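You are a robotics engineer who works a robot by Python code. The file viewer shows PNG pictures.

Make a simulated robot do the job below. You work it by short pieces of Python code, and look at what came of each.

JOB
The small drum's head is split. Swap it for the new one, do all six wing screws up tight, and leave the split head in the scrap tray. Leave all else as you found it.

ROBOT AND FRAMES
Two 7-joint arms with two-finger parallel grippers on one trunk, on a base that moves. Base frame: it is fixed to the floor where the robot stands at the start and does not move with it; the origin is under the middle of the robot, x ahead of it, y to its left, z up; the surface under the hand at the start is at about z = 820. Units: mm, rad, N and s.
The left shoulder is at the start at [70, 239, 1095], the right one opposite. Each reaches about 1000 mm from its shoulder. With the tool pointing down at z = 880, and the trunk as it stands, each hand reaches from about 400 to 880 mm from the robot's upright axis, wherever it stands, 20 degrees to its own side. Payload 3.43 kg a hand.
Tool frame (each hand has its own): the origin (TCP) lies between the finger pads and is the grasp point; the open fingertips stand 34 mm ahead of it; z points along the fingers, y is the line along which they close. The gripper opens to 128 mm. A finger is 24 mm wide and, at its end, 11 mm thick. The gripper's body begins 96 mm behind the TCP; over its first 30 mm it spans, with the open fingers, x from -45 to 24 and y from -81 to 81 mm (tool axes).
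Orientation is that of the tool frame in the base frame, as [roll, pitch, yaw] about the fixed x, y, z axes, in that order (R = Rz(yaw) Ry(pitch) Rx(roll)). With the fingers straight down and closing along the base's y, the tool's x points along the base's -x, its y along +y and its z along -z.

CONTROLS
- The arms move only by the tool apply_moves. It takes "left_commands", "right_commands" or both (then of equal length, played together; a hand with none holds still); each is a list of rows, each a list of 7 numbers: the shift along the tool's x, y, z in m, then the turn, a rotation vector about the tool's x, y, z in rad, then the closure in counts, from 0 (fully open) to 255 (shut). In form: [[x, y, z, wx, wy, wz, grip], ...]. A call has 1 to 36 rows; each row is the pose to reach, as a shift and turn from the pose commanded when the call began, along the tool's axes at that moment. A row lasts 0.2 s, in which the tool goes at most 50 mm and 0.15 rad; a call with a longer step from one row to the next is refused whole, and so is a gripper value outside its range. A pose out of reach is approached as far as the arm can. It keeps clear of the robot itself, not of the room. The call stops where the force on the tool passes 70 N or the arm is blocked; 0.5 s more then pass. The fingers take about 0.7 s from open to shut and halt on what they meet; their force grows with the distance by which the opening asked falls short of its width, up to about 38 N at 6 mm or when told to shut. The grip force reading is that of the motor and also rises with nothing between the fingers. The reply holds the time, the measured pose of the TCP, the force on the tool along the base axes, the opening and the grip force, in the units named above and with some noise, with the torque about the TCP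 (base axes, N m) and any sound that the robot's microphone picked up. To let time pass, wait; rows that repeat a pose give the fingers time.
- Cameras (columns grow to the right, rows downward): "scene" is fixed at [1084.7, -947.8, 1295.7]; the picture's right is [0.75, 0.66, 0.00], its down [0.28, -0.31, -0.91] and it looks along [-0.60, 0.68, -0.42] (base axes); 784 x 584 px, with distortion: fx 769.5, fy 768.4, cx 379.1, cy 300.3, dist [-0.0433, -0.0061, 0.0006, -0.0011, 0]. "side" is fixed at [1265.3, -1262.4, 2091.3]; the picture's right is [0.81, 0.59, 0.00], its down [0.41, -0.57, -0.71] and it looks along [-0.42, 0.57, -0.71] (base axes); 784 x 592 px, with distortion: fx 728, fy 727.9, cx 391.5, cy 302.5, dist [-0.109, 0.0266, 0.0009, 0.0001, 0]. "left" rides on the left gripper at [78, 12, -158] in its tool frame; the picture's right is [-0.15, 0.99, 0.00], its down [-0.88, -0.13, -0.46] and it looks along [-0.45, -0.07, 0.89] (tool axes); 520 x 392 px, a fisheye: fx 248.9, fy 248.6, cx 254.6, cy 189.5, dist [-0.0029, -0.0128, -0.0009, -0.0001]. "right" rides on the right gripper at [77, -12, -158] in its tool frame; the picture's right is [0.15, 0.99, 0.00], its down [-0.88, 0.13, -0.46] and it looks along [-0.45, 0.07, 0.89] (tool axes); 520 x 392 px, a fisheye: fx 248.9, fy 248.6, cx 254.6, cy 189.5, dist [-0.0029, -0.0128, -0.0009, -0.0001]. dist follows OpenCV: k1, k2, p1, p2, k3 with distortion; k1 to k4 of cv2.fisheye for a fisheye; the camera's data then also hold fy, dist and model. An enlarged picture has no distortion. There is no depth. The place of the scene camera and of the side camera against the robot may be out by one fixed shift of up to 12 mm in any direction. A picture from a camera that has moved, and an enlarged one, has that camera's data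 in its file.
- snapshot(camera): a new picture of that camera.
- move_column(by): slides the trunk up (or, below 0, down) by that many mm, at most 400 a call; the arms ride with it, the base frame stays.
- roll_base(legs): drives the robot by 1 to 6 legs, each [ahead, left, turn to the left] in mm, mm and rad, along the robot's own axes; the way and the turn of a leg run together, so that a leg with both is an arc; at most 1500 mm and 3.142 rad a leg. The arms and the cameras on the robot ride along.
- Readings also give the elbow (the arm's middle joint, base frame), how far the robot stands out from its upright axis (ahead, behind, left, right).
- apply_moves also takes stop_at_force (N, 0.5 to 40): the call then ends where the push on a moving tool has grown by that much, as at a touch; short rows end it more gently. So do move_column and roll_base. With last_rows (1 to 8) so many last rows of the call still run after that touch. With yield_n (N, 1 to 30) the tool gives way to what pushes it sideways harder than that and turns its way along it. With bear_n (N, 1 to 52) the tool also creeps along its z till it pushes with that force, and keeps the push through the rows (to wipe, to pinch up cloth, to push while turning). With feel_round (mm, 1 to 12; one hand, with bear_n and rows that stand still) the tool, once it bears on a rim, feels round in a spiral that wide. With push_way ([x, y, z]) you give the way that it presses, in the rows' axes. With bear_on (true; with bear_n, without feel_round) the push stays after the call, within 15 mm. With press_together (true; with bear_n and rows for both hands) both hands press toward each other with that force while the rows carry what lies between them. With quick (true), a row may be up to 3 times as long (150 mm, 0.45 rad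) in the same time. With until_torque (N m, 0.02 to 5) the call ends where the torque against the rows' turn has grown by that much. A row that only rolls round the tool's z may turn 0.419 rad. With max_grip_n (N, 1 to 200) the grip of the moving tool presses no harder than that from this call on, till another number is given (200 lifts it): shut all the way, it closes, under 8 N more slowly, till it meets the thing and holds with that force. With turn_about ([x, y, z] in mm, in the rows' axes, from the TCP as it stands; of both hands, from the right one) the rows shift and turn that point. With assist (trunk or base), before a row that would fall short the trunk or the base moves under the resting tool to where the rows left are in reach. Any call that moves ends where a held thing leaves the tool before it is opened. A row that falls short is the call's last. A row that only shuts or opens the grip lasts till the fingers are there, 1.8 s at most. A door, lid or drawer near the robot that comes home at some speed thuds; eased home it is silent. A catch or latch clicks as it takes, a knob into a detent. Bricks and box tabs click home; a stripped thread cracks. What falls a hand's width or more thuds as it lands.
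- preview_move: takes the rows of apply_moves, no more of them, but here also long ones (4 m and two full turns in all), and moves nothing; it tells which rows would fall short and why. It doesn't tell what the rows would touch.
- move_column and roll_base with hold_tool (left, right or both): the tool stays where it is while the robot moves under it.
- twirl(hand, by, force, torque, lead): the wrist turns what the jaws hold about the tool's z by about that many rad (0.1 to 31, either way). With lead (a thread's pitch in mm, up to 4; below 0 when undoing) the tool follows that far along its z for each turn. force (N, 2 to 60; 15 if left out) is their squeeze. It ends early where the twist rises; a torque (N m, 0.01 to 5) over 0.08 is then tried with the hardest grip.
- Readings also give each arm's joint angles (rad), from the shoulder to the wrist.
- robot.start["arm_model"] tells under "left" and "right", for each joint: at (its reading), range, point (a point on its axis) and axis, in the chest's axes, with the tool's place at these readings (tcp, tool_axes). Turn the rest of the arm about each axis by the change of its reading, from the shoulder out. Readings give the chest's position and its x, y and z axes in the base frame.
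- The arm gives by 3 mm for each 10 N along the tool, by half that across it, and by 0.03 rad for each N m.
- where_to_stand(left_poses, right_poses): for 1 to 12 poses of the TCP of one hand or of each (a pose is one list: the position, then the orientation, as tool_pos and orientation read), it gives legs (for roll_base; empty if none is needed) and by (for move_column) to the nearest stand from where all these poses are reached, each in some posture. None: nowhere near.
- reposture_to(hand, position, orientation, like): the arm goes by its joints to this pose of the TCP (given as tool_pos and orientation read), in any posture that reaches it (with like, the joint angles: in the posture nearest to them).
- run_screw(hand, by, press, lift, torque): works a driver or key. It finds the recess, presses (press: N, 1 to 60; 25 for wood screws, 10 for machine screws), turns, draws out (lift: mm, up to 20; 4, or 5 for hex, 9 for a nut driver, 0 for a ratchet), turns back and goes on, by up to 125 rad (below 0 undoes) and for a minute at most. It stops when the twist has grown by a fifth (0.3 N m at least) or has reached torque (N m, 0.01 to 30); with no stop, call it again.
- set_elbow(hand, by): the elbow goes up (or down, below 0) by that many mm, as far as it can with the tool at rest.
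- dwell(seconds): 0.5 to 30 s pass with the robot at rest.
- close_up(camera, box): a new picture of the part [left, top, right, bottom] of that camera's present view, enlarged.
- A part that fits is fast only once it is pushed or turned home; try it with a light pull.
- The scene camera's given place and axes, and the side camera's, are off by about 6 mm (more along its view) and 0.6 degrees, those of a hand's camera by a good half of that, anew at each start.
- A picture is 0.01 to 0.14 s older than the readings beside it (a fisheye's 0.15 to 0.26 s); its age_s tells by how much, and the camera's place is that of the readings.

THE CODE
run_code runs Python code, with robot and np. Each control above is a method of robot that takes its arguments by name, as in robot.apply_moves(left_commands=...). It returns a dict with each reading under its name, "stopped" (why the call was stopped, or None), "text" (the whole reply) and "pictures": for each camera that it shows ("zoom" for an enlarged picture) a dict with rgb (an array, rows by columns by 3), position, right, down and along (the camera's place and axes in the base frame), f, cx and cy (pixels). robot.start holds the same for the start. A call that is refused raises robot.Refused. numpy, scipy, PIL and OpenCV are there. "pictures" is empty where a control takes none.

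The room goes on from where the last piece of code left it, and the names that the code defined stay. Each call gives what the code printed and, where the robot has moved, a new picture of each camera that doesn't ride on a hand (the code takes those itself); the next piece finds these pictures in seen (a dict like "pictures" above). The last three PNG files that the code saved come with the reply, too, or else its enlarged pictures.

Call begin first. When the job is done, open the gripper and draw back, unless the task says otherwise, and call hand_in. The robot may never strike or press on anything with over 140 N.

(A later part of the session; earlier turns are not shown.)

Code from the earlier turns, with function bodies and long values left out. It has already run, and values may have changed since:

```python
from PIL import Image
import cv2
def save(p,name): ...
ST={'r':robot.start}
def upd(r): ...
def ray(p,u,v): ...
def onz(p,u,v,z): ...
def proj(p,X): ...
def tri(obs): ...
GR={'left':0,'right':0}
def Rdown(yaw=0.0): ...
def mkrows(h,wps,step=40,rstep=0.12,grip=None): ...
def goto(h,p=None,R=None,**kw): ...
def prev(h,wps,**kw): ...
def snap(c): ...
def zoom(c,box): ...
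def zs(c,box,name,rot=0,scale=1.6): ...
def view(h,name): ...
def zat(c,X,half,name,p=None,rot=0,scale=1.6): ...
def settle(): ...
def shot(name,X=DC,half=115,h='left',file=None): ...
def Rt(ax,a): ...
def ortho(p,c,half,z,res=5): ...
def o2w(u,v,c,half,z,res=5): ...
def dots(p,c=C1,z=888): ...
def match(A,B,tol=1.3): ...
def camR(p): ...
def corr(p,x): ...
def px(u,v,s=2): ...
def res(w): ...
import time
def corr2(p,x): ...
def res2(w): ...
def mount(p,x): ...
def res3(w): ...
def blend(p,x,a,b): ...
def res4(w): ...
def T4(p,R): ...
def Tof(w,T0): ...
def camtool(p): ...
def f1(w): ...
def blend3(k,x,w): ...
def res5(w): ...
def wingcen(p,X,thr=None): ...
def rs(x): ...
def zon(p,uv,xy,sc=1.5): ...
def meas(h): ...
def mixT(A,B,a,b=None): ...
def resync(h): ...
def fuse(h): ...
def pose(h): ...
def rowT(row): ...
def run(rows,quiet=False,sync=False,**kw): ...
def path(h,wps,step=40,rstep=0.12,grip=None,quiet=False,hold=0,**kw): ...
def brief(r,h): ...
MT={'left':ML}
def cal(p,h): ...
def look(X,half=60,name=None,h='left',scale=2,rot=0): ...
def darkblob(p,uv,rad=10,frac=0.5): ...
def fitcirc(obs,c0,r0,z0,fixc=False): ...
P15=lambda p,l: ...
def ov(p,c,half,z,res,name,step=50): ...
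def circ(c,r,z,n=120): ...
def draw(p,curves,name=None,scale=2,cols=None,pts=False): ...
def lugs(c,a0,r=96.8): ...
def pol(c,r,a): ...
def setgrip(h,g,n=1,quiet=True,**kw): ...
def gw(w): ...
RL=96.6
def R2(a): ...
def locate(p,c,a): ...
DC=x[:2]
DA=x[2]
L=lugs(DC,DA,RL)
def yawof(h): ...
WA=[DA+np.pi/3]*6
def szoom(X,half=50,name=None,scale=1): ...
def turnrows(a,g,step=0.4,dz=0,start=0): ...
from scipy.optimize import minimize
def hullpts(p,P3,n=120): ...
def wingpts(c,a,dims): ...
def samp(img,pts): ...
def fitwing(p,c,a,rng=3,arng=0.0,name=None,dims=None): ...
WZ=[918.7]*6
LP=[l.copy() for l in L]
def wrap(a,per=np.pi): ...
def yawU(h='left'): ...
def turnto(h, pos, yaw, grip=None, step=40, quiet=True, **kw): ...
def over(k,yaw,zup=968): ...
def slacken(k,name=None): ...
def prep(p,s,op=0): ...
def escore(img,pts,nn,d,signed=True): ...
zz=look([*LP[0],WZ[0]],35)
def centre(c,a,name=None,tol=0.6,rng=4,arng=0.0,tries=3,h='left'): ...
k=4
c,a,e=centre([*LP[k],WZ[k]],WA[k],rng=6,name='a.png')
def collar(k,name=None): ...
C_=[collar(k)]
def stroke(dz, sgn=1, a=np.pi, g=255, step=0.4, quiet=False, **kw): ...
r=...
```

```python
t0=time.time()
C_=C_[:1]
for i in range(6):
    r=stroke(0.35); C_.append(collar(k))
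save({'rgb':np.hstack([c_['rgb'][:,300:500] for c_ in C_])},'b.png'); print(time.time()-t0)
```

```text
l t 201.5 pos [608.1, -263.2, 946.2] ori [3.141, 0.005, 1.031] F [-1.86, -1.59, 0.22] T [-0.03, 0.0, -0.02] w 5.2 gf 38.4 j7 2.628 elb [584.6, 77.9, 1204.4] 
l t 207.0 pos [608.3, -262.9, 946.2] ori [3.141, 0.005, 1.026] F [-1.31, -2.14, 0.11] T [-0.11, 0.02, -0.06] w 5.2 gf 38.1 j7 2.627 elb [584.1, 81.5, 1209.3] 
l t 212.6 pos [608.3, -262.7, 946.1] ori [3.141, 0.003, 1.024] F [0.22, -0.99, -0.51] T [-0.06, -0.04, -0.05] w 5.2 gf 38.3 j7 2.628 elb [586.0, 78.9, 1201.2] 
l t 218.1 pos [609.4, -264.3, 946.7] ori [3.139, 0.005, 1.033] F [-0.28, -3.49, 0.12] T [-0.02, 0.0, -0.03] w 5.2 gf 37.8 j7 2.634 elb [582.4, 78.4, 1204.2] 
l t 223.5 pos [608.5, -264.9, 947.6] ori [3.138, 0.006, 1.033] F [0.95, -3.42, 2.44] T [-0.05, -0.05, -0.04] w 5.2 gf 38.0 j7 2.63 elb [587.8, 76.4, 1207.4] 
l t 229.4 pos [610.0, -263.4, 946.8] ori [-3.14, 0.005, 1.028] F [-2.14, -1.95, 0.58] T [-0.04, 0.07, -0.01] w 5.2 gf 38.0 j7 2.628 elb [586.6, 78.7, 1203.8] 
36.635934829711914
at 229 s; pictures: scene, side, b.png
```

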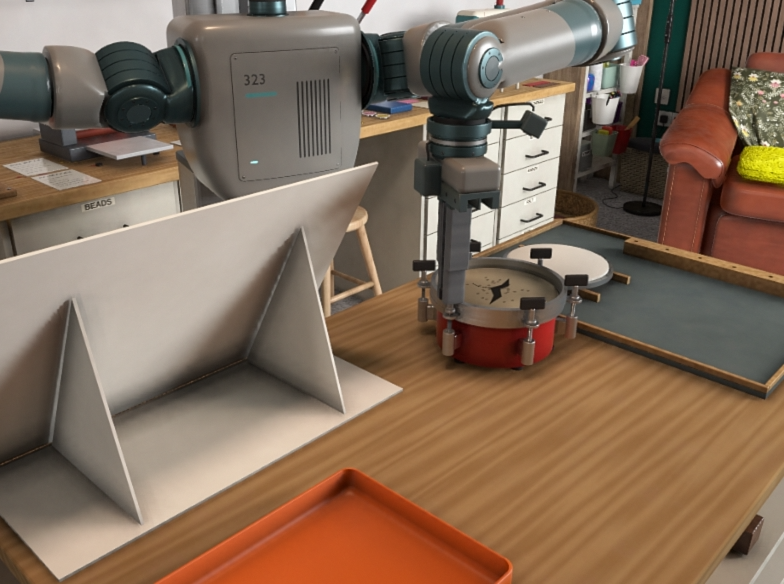

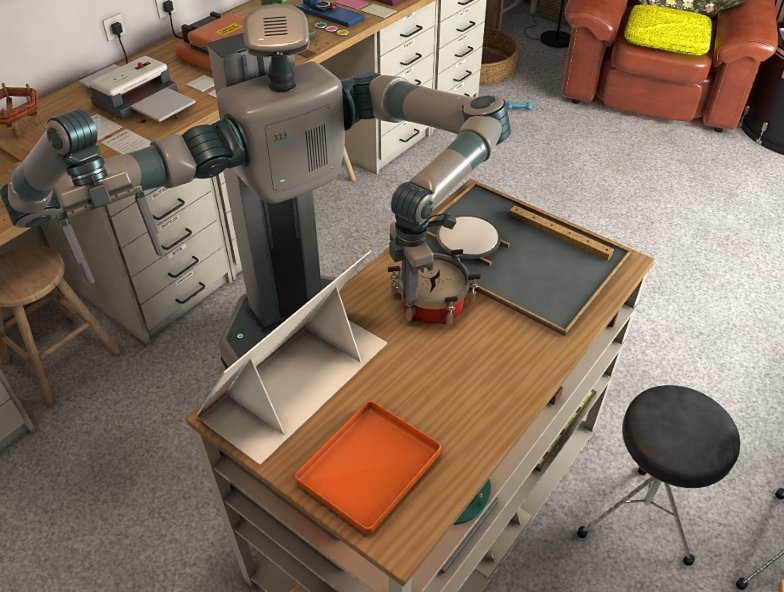

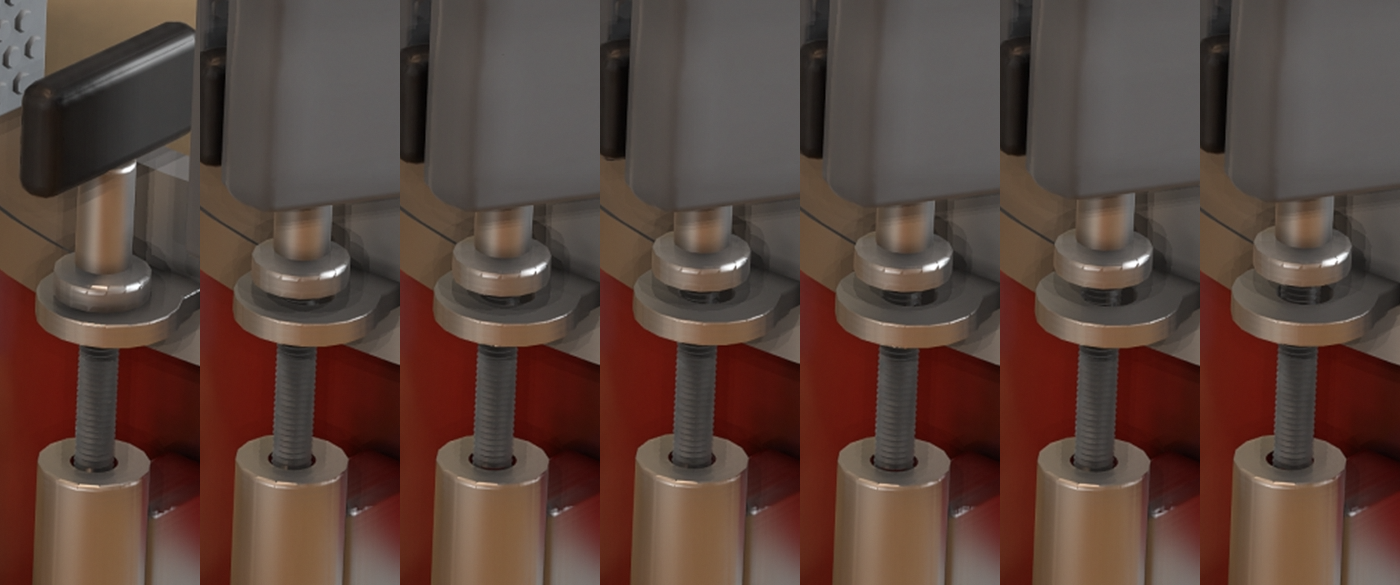

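```python
def pull(dz=2.0,back=True):
    r=run({'left':[[0,0,-dz/1000*f,0,0,0,255] for f in (.25,.5,.75,1,1,1,1)]},quiet=True)
    F=r['left_mean force']; 
    return F
C_=C_[:1]
print(pull()); C_.append(collar(k))
r=run({'left':[[0,0,0.001,0,0,0,255],[0,0,0.002,0,0,0,255],[0,0,0.002,0,0,0,255],[0,0,0.002,0,0,0,255]]})
for i in range(4):
    r=stroke(0.4); C_.append(collar(k))
print(pull()); C_.append(collar(k))
save({'rgb':np.hstack([c_['rgb'][:,300:500] for c_ in C_])},'b.png')
```

```text
[-1.01, -2.32, -0.41]
l t 231.8 pos [608.8, -263.4, 946.6] ori [3.141, 0.005, 1.028] F [-1.0, -1.99, 0.26] T [-0.09, 0.01, 0.01] w 5.2 gf 37.7 j7 2.63 elb [588.2, 78.4, 1205.3] 
l t 237.3 pos [608.4, -263.5, 947.0] ori [3.138, 0.004, 1.027] F [-1.59, -2.66, 0.17] T [-0.13, 0.04, 0.01] w 5.2 gf 37.8 j7 2.632 elb [584.2, 79.7, 1203.9] 
l t 242.8 pos [608.7, -263.7, 947.0] ori [3.139, 0.008, 1.032] F [-1.12, -3.44, 0.06] T [-0.18, 0.07, 0.02] w 5.2 gf 38.6 j7 2.635 elb [586.7, 78.7, 1203.4] 
l t 248.2 pos [609.4, -262.5, 946.7] ori [3.141, 0.0, 1.03] F [-0.24, -0.66, 0.11] T [0.02, -0.02, -0.04] w 5.2 gf 38.2 j7 2.63 elb [583.4, 80.0, 1200.5] 
l t 253.7 pos [609.6, -262.2, 946.9] ori [-3.141, 0.005, 1.031] F [-1.01, -2.22, 0.08] T [-0.1, 0.01, -0.02] w 5.2 gf 37.9 j7 2.632 elb [586.0, 80.2, 1204.3] 
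[-1.28, -2.25, -0.27]
at 255 s; pictures: scene, side, b.png
```

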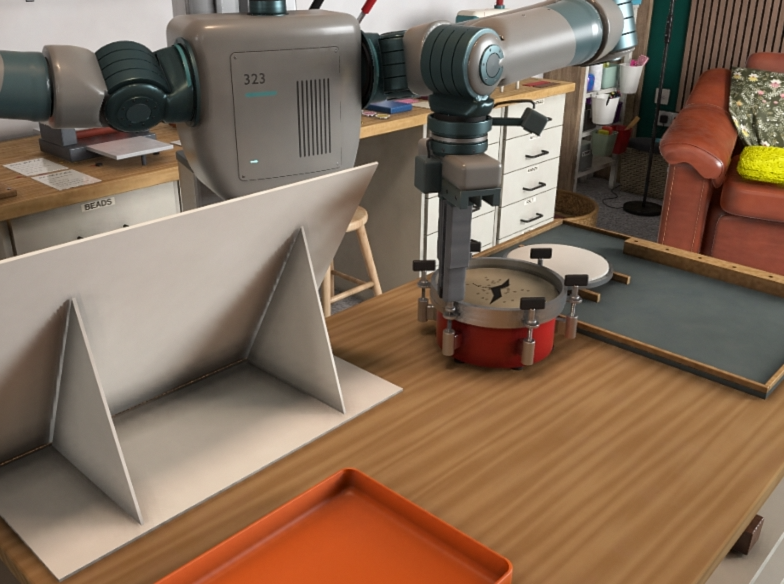

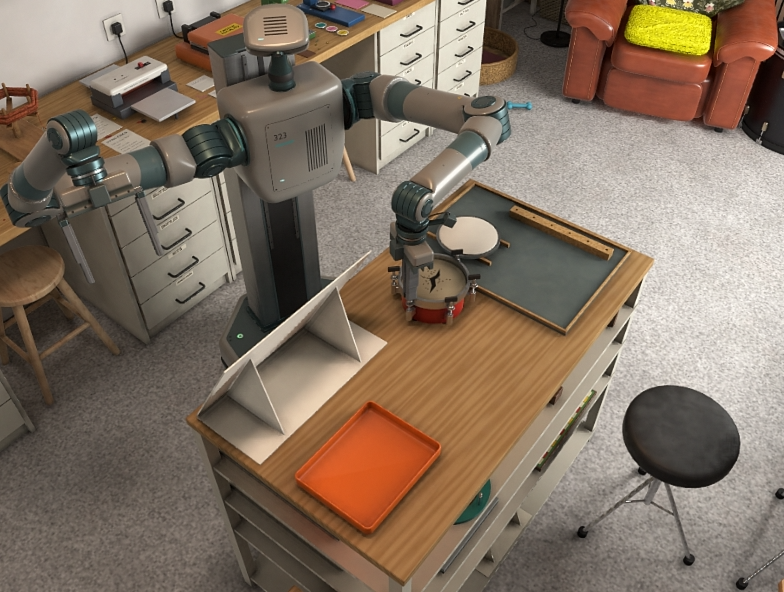

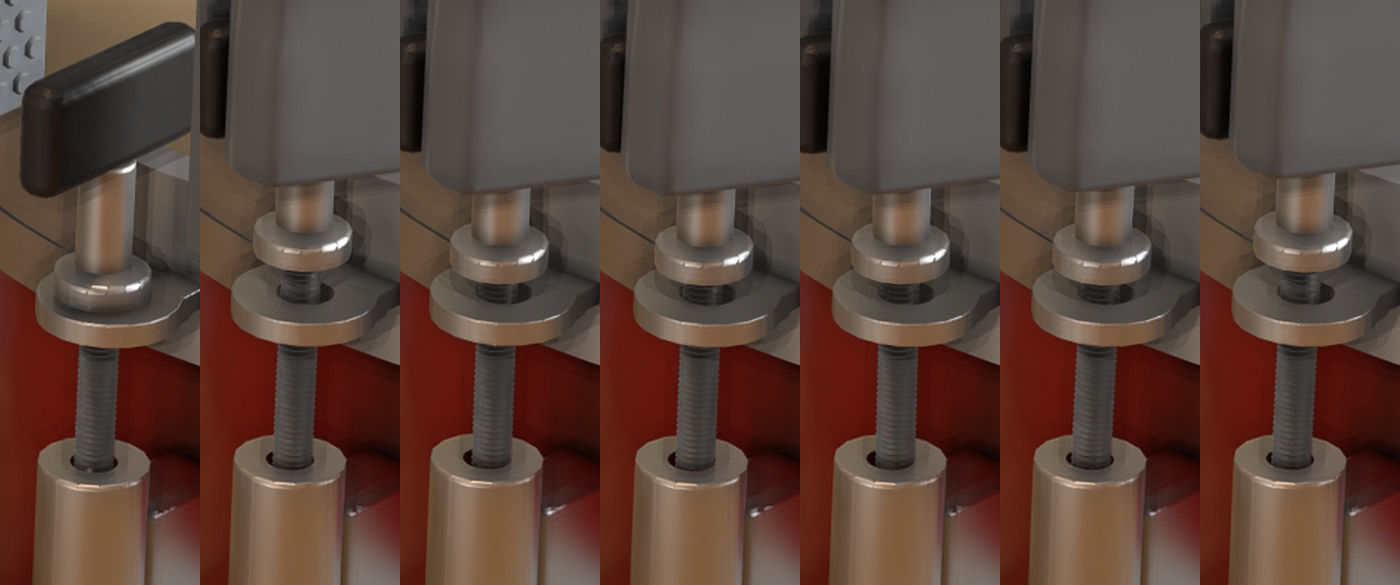

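```python
p,R=pose('left')
r=goto('left',p+[0,0,40],step=3,stop_at_force=4,hold=1)
p,R=pose('left'); print(p)
zs1=szoom(p+[0,0,-60],50,'a.png',1.3)
zh=look(p+[0,0,-40],35,'b.png')
```

```text
l t 258.5 pos [608.9, -262.0, 989.4] ori [-3.14, 0.004, 1.027] F [0.4, 0.3, 0.0] T [0.02, 0.04, -0.03] w 5.2 gf 37.7 j7 2.613 elb [578.8, 80.1, 1224.7] 
[ 609.134 -262.785  989.917]
at 258 s; pictures: scene, side, a.png, b.png
```

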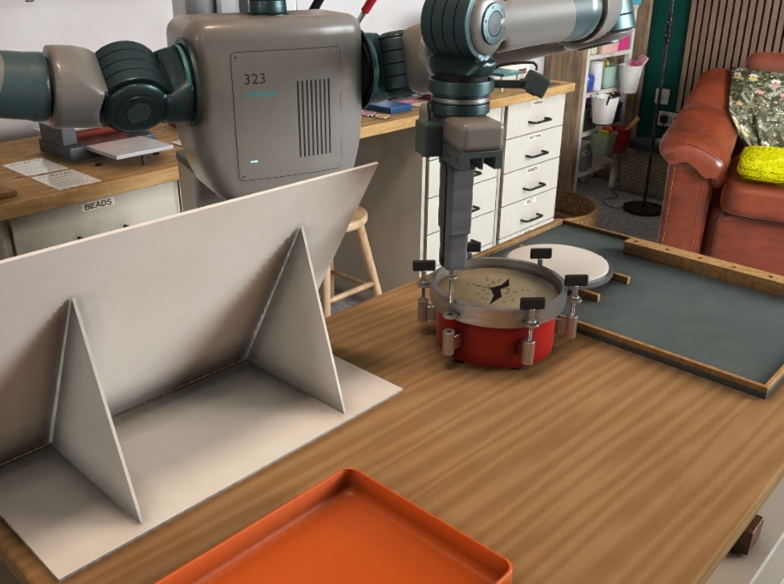

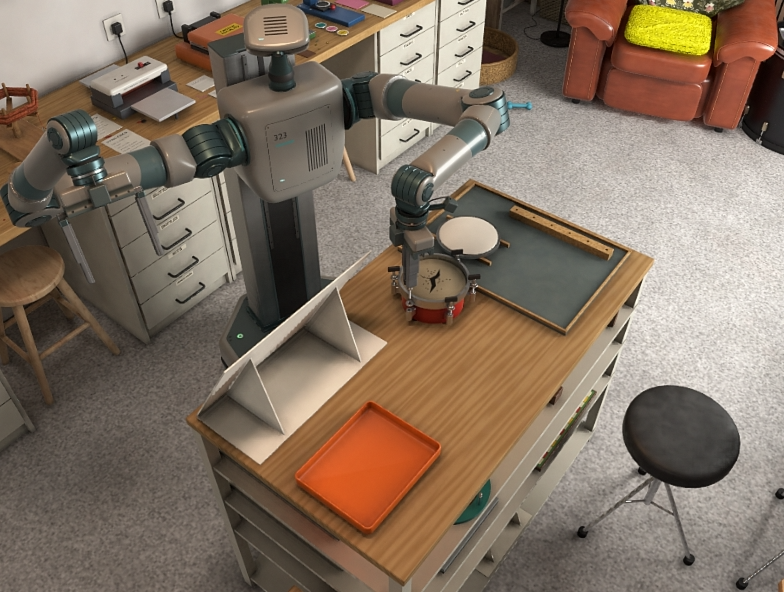

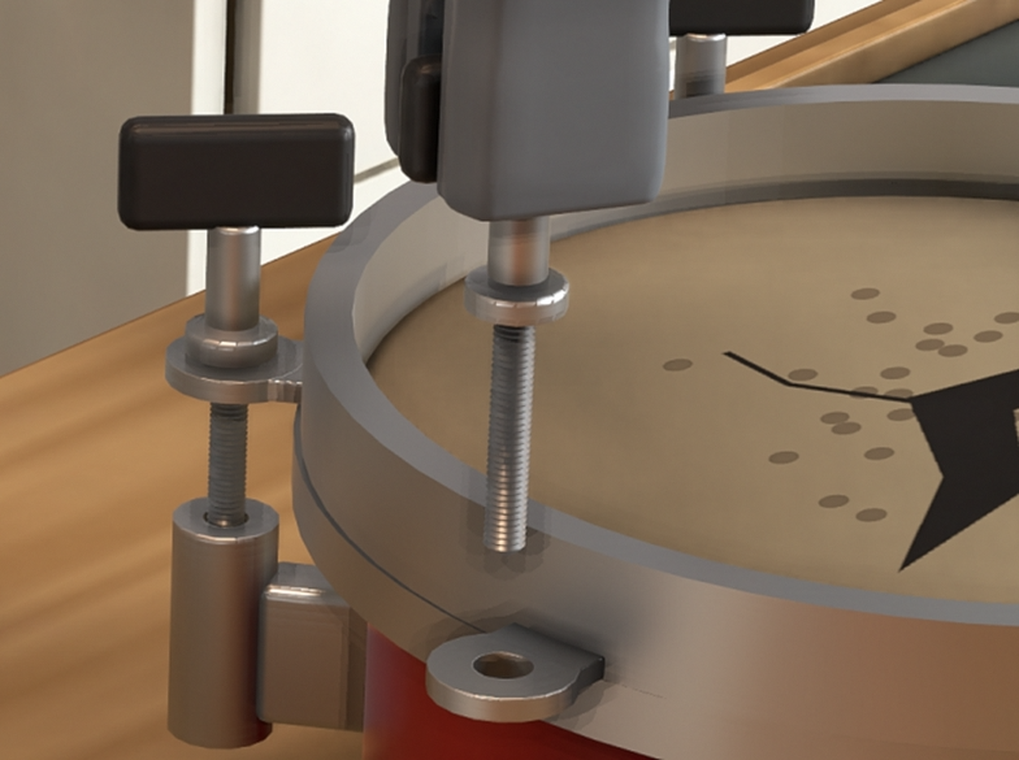

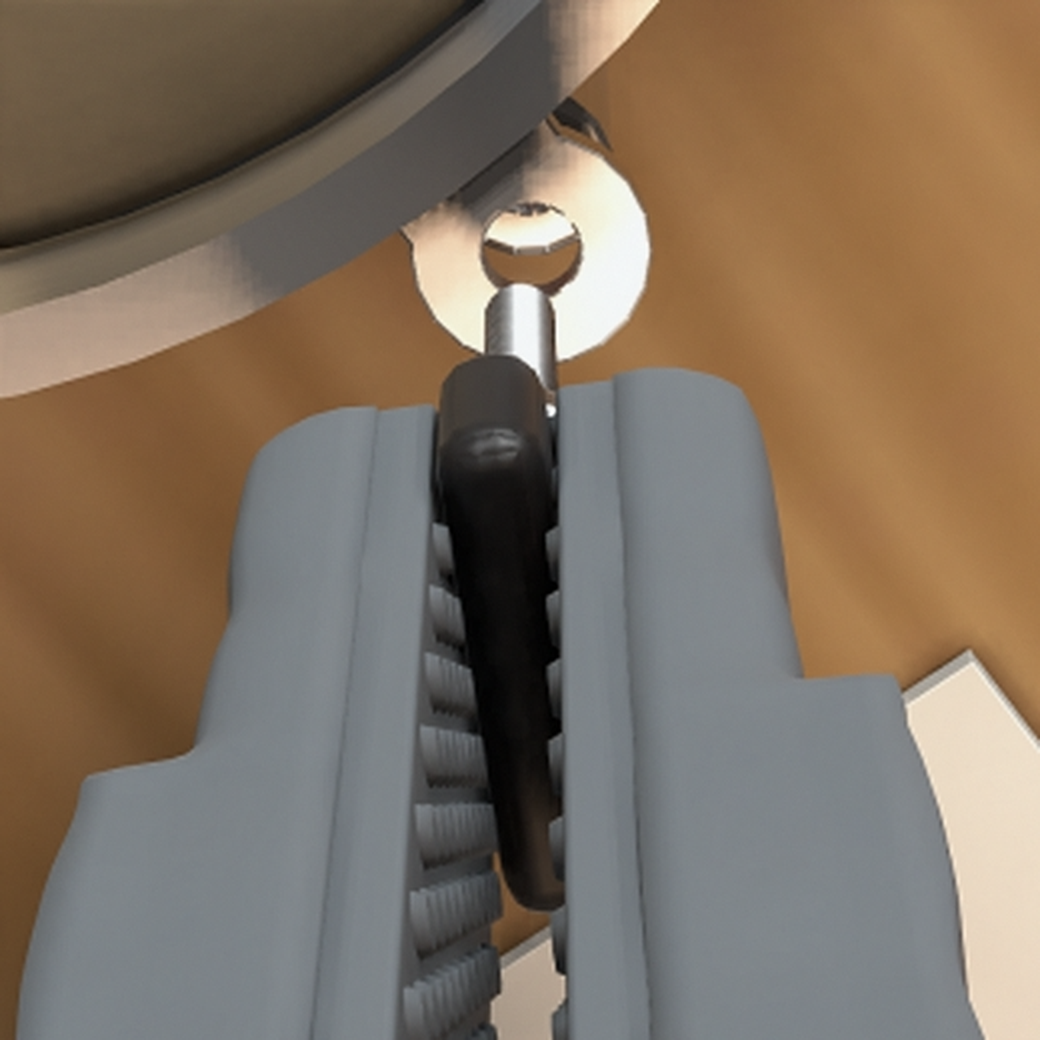

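```python
tipw=zon(zs1,(505,545),p,1.3); print('tip',tipw, p[2]-tipw[2])
TIPZ=p[2]-tipw[2]
def toolcam(z,h='left'):
    q=dict(z); q['tool']=(np.zeros(3),np.eye(3)); return mount(q,MT[h])
def tipmodel(q,x,y,zt):
    P=np.vstack([circ([x,y],2.45,zt,40),circ([x,y],2.45,zt-9,40)])
    pts,nn=hullpts(q,P,80); v0=proj(q,[x,y,zt-9])[0]
    m=pts[:,1]<v0[1]; return pts[m],nn[m]
def fittip(z,zt,rng=(4,1.5),x0=(0,0)):
    q=toolcam(z); i1=prep(z,2.0); i2=prep(z,1.0); best=(-9,)
    pts,nn=tipmodel(q,*x0,zt); u0=proj(q,[*x0,zt])[0]; J=np.stack([proj(q,[x0[0]+1,x0[1],zt])[0]-u0,proj(q,[x0[0],x0[1]+1,zt])[0]-u0],1)
    for dx in np.arange(-rng[0],rng[0]+.01,0.25):
        for dy in np.arange(-rng[1],rng[1]+.01,0.25):
            s=escore(i1,pts+J@[dx,dy],nn,2.5,False)
            if s>best[0]: best=(s,dx,dy)
    w0=np.array(best[1:])
    s=minimize(lambda w:-escore(i2,pts+J@w,nn,1.5,False),w0,method='Nelder-Mead',options=dict(initial_simplex=np.vstack([w0,w0+0.2*np.eye(2)]),xatol=0.01))
    return np.array([x0[0]+s.x[0],x0[1]+s.x[1],zt]),-s.fun,pts+J@s.x
def fithole(z,c,r,zz,rng=3,signed=True,mask=None):
    i1=prep(z,2.0); i2=prep(z,1.0); best=(-9,); c=np.array(c[:2],float)
    pts,nn=hullpts(z,circ(c,r,zz,60),60); u0=proj(z,[*c,zz])[0]; J=np.stack([proj(z,[c[0]+1,c[1],zz])[0]-u0,proj(z,[c[0],c[1]+1,zz])[0]-u0],1)
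    if mask is not None: m=mask(pts-u0); pts,nn=pts[m],nn[m]
    for dx in np.arange(-rng,rng+.01,0.3):
        for dy in np.arange(-rng,rng+.01,0.3):
            s=escore(i1,pts+J@[dx,dy],nn,2.5,signed)
            if s>best[0]: best=(s,dx,dy)
    w0=np.array(best[1:])
    s=minimize(lambda w:-escore(i2,pts+J@w,nn,1.5,signed),w0,method='Nelder-Mead',options=dict(initial_simplex=np.vstack([w0,w0+0.2*np.eye(2)]),xatol=0.01))
    return np.array([*(c+s.x),zz]),-s.fun,pts+J@s.x
def mark(z,ptsl,name=None,scale=1.5,crop=None):
    im=cv2.resize(z['rgb'],None,fx=scale,fy=scale,interpolation=cv2.INTER_CUBIC)
    for j,pts in enumerate(ptsl):
        for q in (pts[::2]+0.5)*scale-0.5: cv2.circle(im,(int(q[0]*16),int(q[1]*16)),12,[(0,255,0),(255,0,255),(0,255,255)][j%3],-1,cv2.LINE_AA,4)
    if name: Image.fromarray(im).save(name)
    return im
t,s,pts=fittip(zh,TIPZ); print(t,s); mark(zh,[pts],'a.png')
BH=[np.array([619.2+55*i,248.6-2.13*i]) for i in range(6)]; BZ=850.7
turnto('left',[680,-60,1020],2.6); turnto('left',[*BH[5],1000],1.53,quiet=False)
goto('left',[*BH[5],BZ+TIPZ+20],step=15,hold=1)
p,R=pose('left'); zh=look(p+[0,0,-75],35)
t,s,pts=fittip(zh,TIPZ); print(t,s)
for r_ in (2.9,3.1,3.3): print(r_,fithole(zh,BH[5],r_,BZ)[:2])
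hc,s2,pts2=fithole(zh,BH[5],3.1,BZ); mark(zh,[pts,pts2],'b.png')
```

```text
tip [ 609.789 -262.318  908.869] 81.0483029231716
[-0.038 -0.16  81.048] 0.8758092522621155
l t 264.6 pos [895.0, 236.8, 1003.1] ori [-3.141, 0.0, -1.612] F [-0.3, -0.6, -0.7] T [-0.02, 0.0, -0.01] w 5.2 gf 38.5 j7 -1.276 elb [569.1, 316.8, 1167.9] 
l t 265.9 pos [895.9, 238.3, 953.9] ori [-3.141, -0.002, -1.612] F [0.0, 0.5, 0.4] T [-0.01, 0.02, 0.01] w 5.2 gf 38.0 j7 -1.244 elb [566.5, 330.9, 1145.2] 
[-0.029 -0.099 81.048] 0.7808415293693542
2.9 (array([894.792, 237.031, 850.7  ]), np.float64(0.5125547051429749))
3.1 (array([894.409, 237.414, 850.7  ]), np.float64(0.8184630274772644))
3.3 (array([894.411, 237.374, 850.7  ]), np.float64(0.9251174330711365))
at 266 s; pictures: scene, side, a.png, b.png
```

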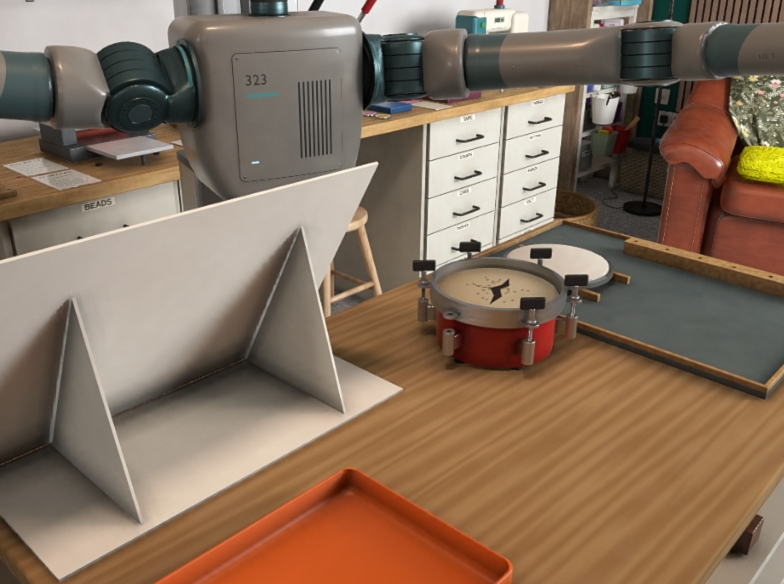

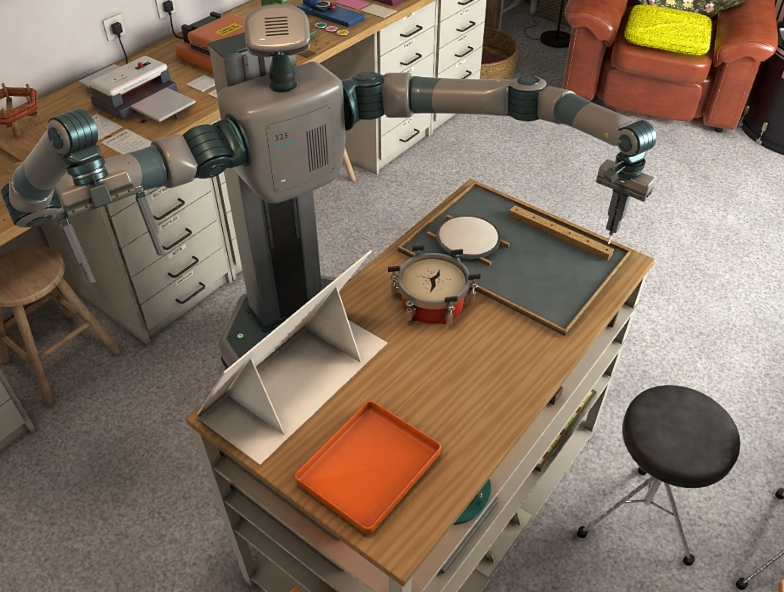

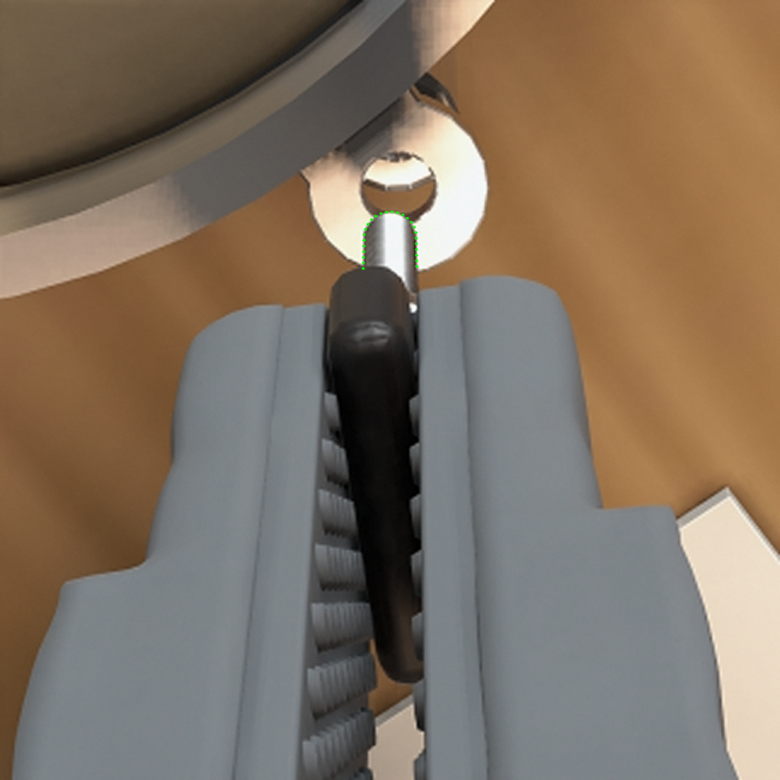

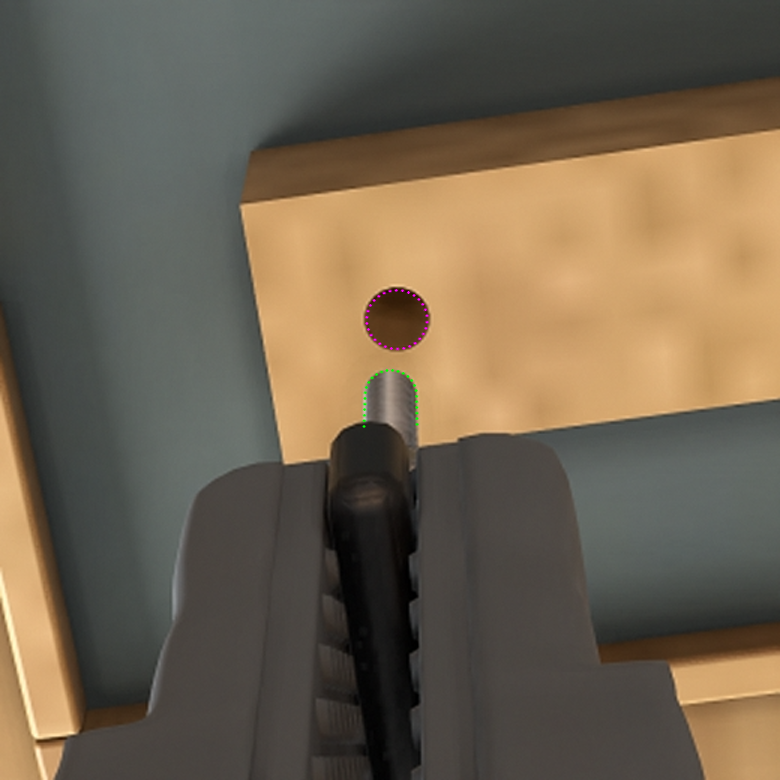

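```python
def aim(hole,r,zz,tip,name=None,tol=0.35,tries=3,signed=True,rng=2.5,gain=0.8):
    # tip a few mm over the hole: move sideways till they are in line
    hc=np.array([*hole[:2],zz])
    for it in range(tries):
        p,R=pose('left'); z=look(p+R[:,2]*80,35)
        hc,s,pts=fithole(z,hc,r,zz,rng=rng,signed=signed,mask=lambda d:d[:,1]<3)
        tp,tR=z['tool']; tw=tp+tR@tip; e=(hc-tw)
        print('   aim',hc.round(2),'score',round(s,2),'e',e.round(2))
        if name: mark(z,[tipmodel(toolcam(z),*tip)[0],pts],name)
        assert s>0.3
        if np.hypot(*e[:2])<tol or it==tries-1: break
        goto('left',p+gain*np.array([e[0],e[1],0]),step=0.5,hold=1,quiet=True)
    return hc,e
def tipto(xy,z,tip,yaw=None,**kw):
    R=pose('left')[1] if yaw is None else Rdown(yaw)
    return goto('left',np.array([xy[0],xy[1],z])-R@tip,R,**kw)
BH[5]=hc[:2]
tipto(BH[5],BZ+4,t,step=6,hold=1,quiet=True)
hc,e=aim(BH[5],3.25,BZ,t,'a.png')
p,R=pose('left'); r=goto('left',p+[0,0,-36],step=1.5,stop_at_force=3)
print('tip z',pose('left')[0][2]-TIPZ)
p,R=pose('left'); zh=look(p+[0,0,-55],35,'b.png')
```

```text
aim [894.11 237.47 850.7 ] score 0.95 e [-0.94 -0.04 -4.78]
   aim [893.66 237.59 850.7 ] score 0.94 e [-1.08  0.05 -4.93]
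   aim [893.57 237.41 850.7 ] score 0.95 e [-0.06 -0.34 -4.76]
l t 273.2 pos [894.3, 237.0, 909.5] ori [-3.137, 0.001, -1.611] F [0.5, -0.7, -0.6] T [0.01, 0.0, 0.0] w 5.2 gf 38.2 j7 -1.216 elb [569.0, 337.6, 1122.0] STOP:stopped in row 21 (left hand): the force on the tool changed by as much as was asked; the commanded pose now lies on the row's line, as far along as the tool got
    stopped in row 21 (left hand): the force on the tool changed by as much as was asked; the commanded pose now lies on the row's line, as far along as the tool got
tip z 828.4516970768284
at 273 s; pictures: scene, side, a.png, b.png
```

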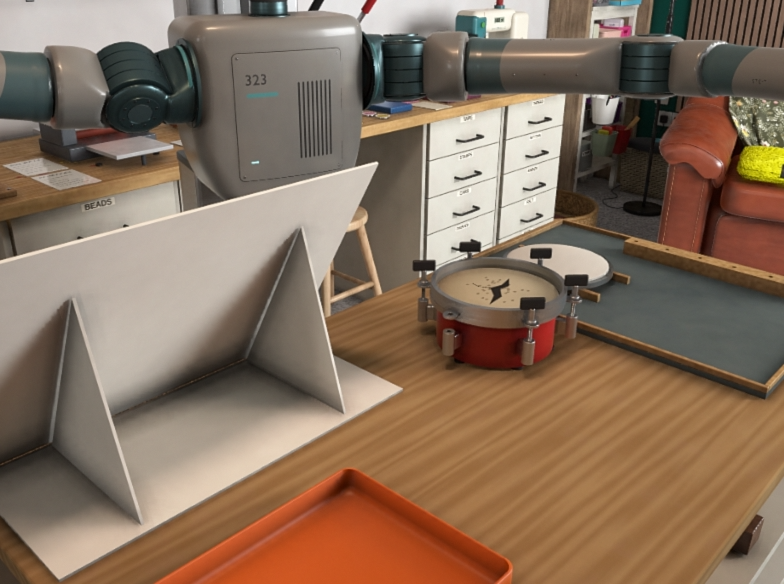

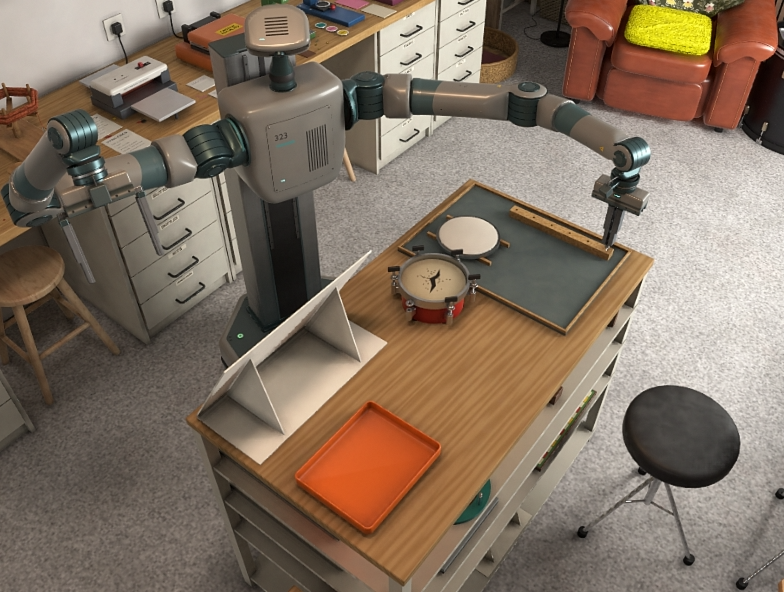

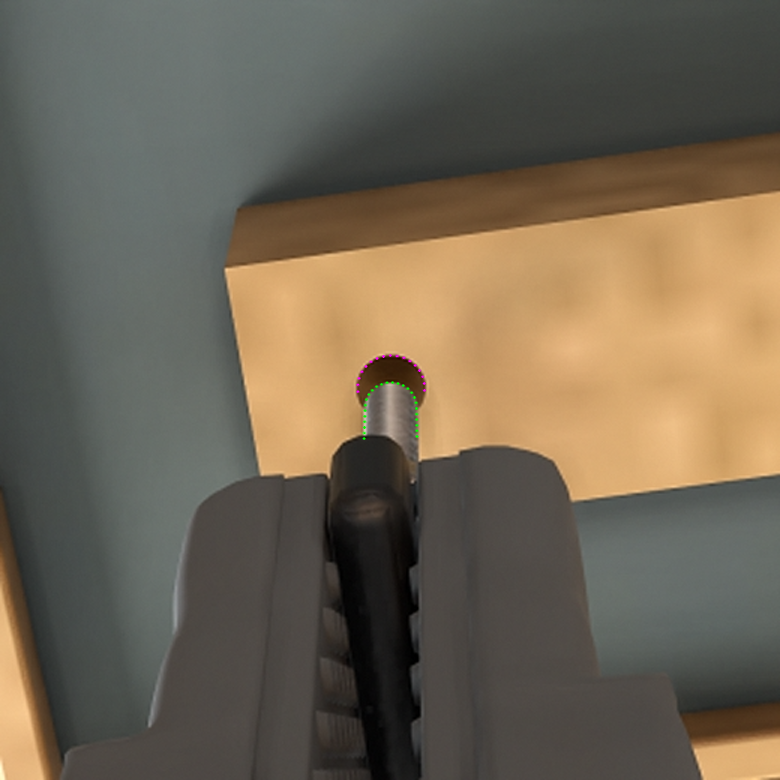

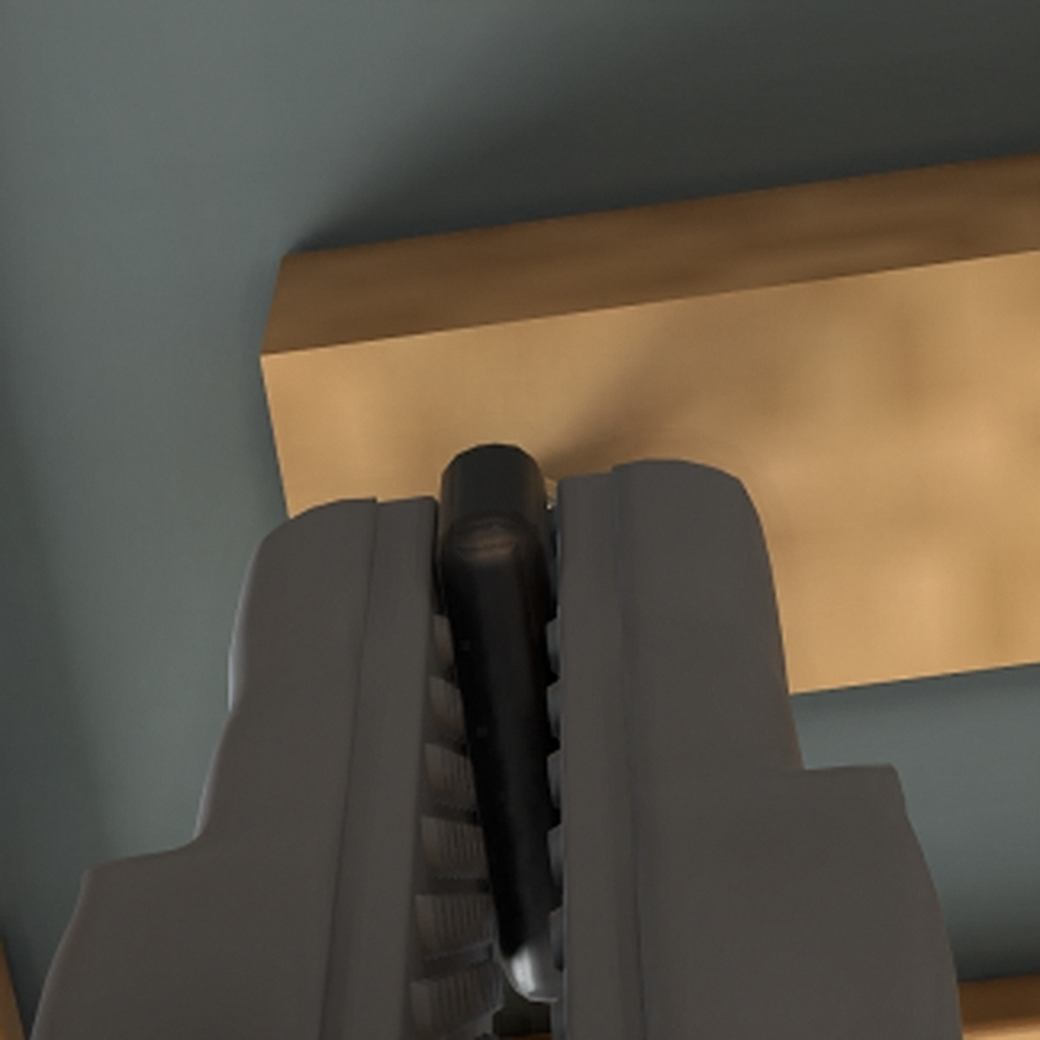

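```python
STORE={}
def release_in_bar(i,name=None):
    setgrip('left',gw(12),1); setgrip('left',gw(26),2)
    p,R=pose('left'); z=look([p[0],p[1],884.2],35); c,a,s=fitwing(z,[p[0],p[1],884.2],yawU(),name=name); print('   stored',i,c,a,s,'hole',BH[i])
    STORE[i]=(c,a); goto('left',[p[0],p[1],990],step=20,quiet=True)
release_in_bar(5,'a.png')
def drumpose():
    global DC,DA
    z=szoom([*DC,895],65); x,n,e=locate(z,DC,DA); print('   drum',x,n,e); 
    if n>=8: DC=x[:2]; DA=x[2]
    return lugs(DC,DA,RL)
def undo(k,name=None):
    Lk=drumpose(); print('   was',LP[k],'now',Lk[k]); LP[k]=Lk[k]
    yaw=WA[k]-np.pi
    turnto('left',[*LP[k],990],yaw,grip=gw(40))
    over(k,yaw)
    c,a,e=centre([*LP[k],WZ[k]],yaw,name,rng=5)
    LP[k]=c[:2]
    setgrip('left',255,2)
    r=run({'left':turnrows(np.pi,255,0.4)},quiet=True)
    for i in range(8):
        r=stroke(0.4,quiet=True); print('   ',i,r['left_mean force'],r['left_torque'][2],r['left_grip_width'],r['left_joint angles'][6])
        assert not r['stopped'] and 4.5<r['left_grip_width']<6.5
    F=pull(2.5); print('   pull',F)
    assert F[2]>-1.3
    p,R=pose('left'); r=goto('left',p+[0,0,40],step=3,stop_at_force=3,hold=1)
    assert not r['stopped']
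undo(1,'b.png')
p,R=pose('left'); zh=look(p+[0,0,-70],35); t,s,pts=fittip(zh,TIPZ); print(t,s); mark(zh,[pts],'c.png')
```

```text
stored 5 [894.805 236.932 884.2  ] 1.5314919365188537 0.6888753175735474 hole [894.409 237.414]
   drum [ 613.163 -166.702    0.469] 16 0.04018626704608863
   was [618.899 -71.65 ] now [618.468 -70.248]
   wing [618.95 -70.87 919.  ] 0.788 score 0.53 e [ 0.28 -1.11 25.57] da 0.003
   wing [619.34 -71.57 919.  ] 0.79 score 0.51 e [-0.41 -0.81 25.69] da 0.005
   wing [619.41 -70.89 919.  ] 0.784 score 0.53 e [-1.11 -0.03 25.4 ] da -0.007
    0 [2.33, 3.2, 2.42] -0.06 5.5 2.368
    1 [2.32, 0.69, 2.97] -0.01 5.5 2.374
    2 [0.47, 0.89, -0.14] -0.03 5.5 2.37
    3 [2.93, -0.73, 2.55] -0.01 5.5 2.375
    4 [0.78, 1.84, 0.07] -0.04 5.5 2.365
    5 [0.03, 2.88, 1.0] -0.02 5.5 2.374
    6 [1.02, 1.02, -0.22] 0.03 5.5 2.372
    7 [0.58, 1.04, -0.35] 0.01 5.5 2.377
   pull [0.13, 0.47, -0.31]
l t 337.7 pos [617.6, -70.5, 990.1] ori [-3.14, -0.002, 0.793] F [1.3, -0.3, 0.3] T [0.01, 0.04, 0.0] w 5.5 gf 37.9 j7 2.363 elb [581.9, 267.8, 1191.2] 
[-0.76  -0.126 81.048] 0.6594460606575012
at 338 s; pictures: scene, side, a.png, b.png, c.png
```

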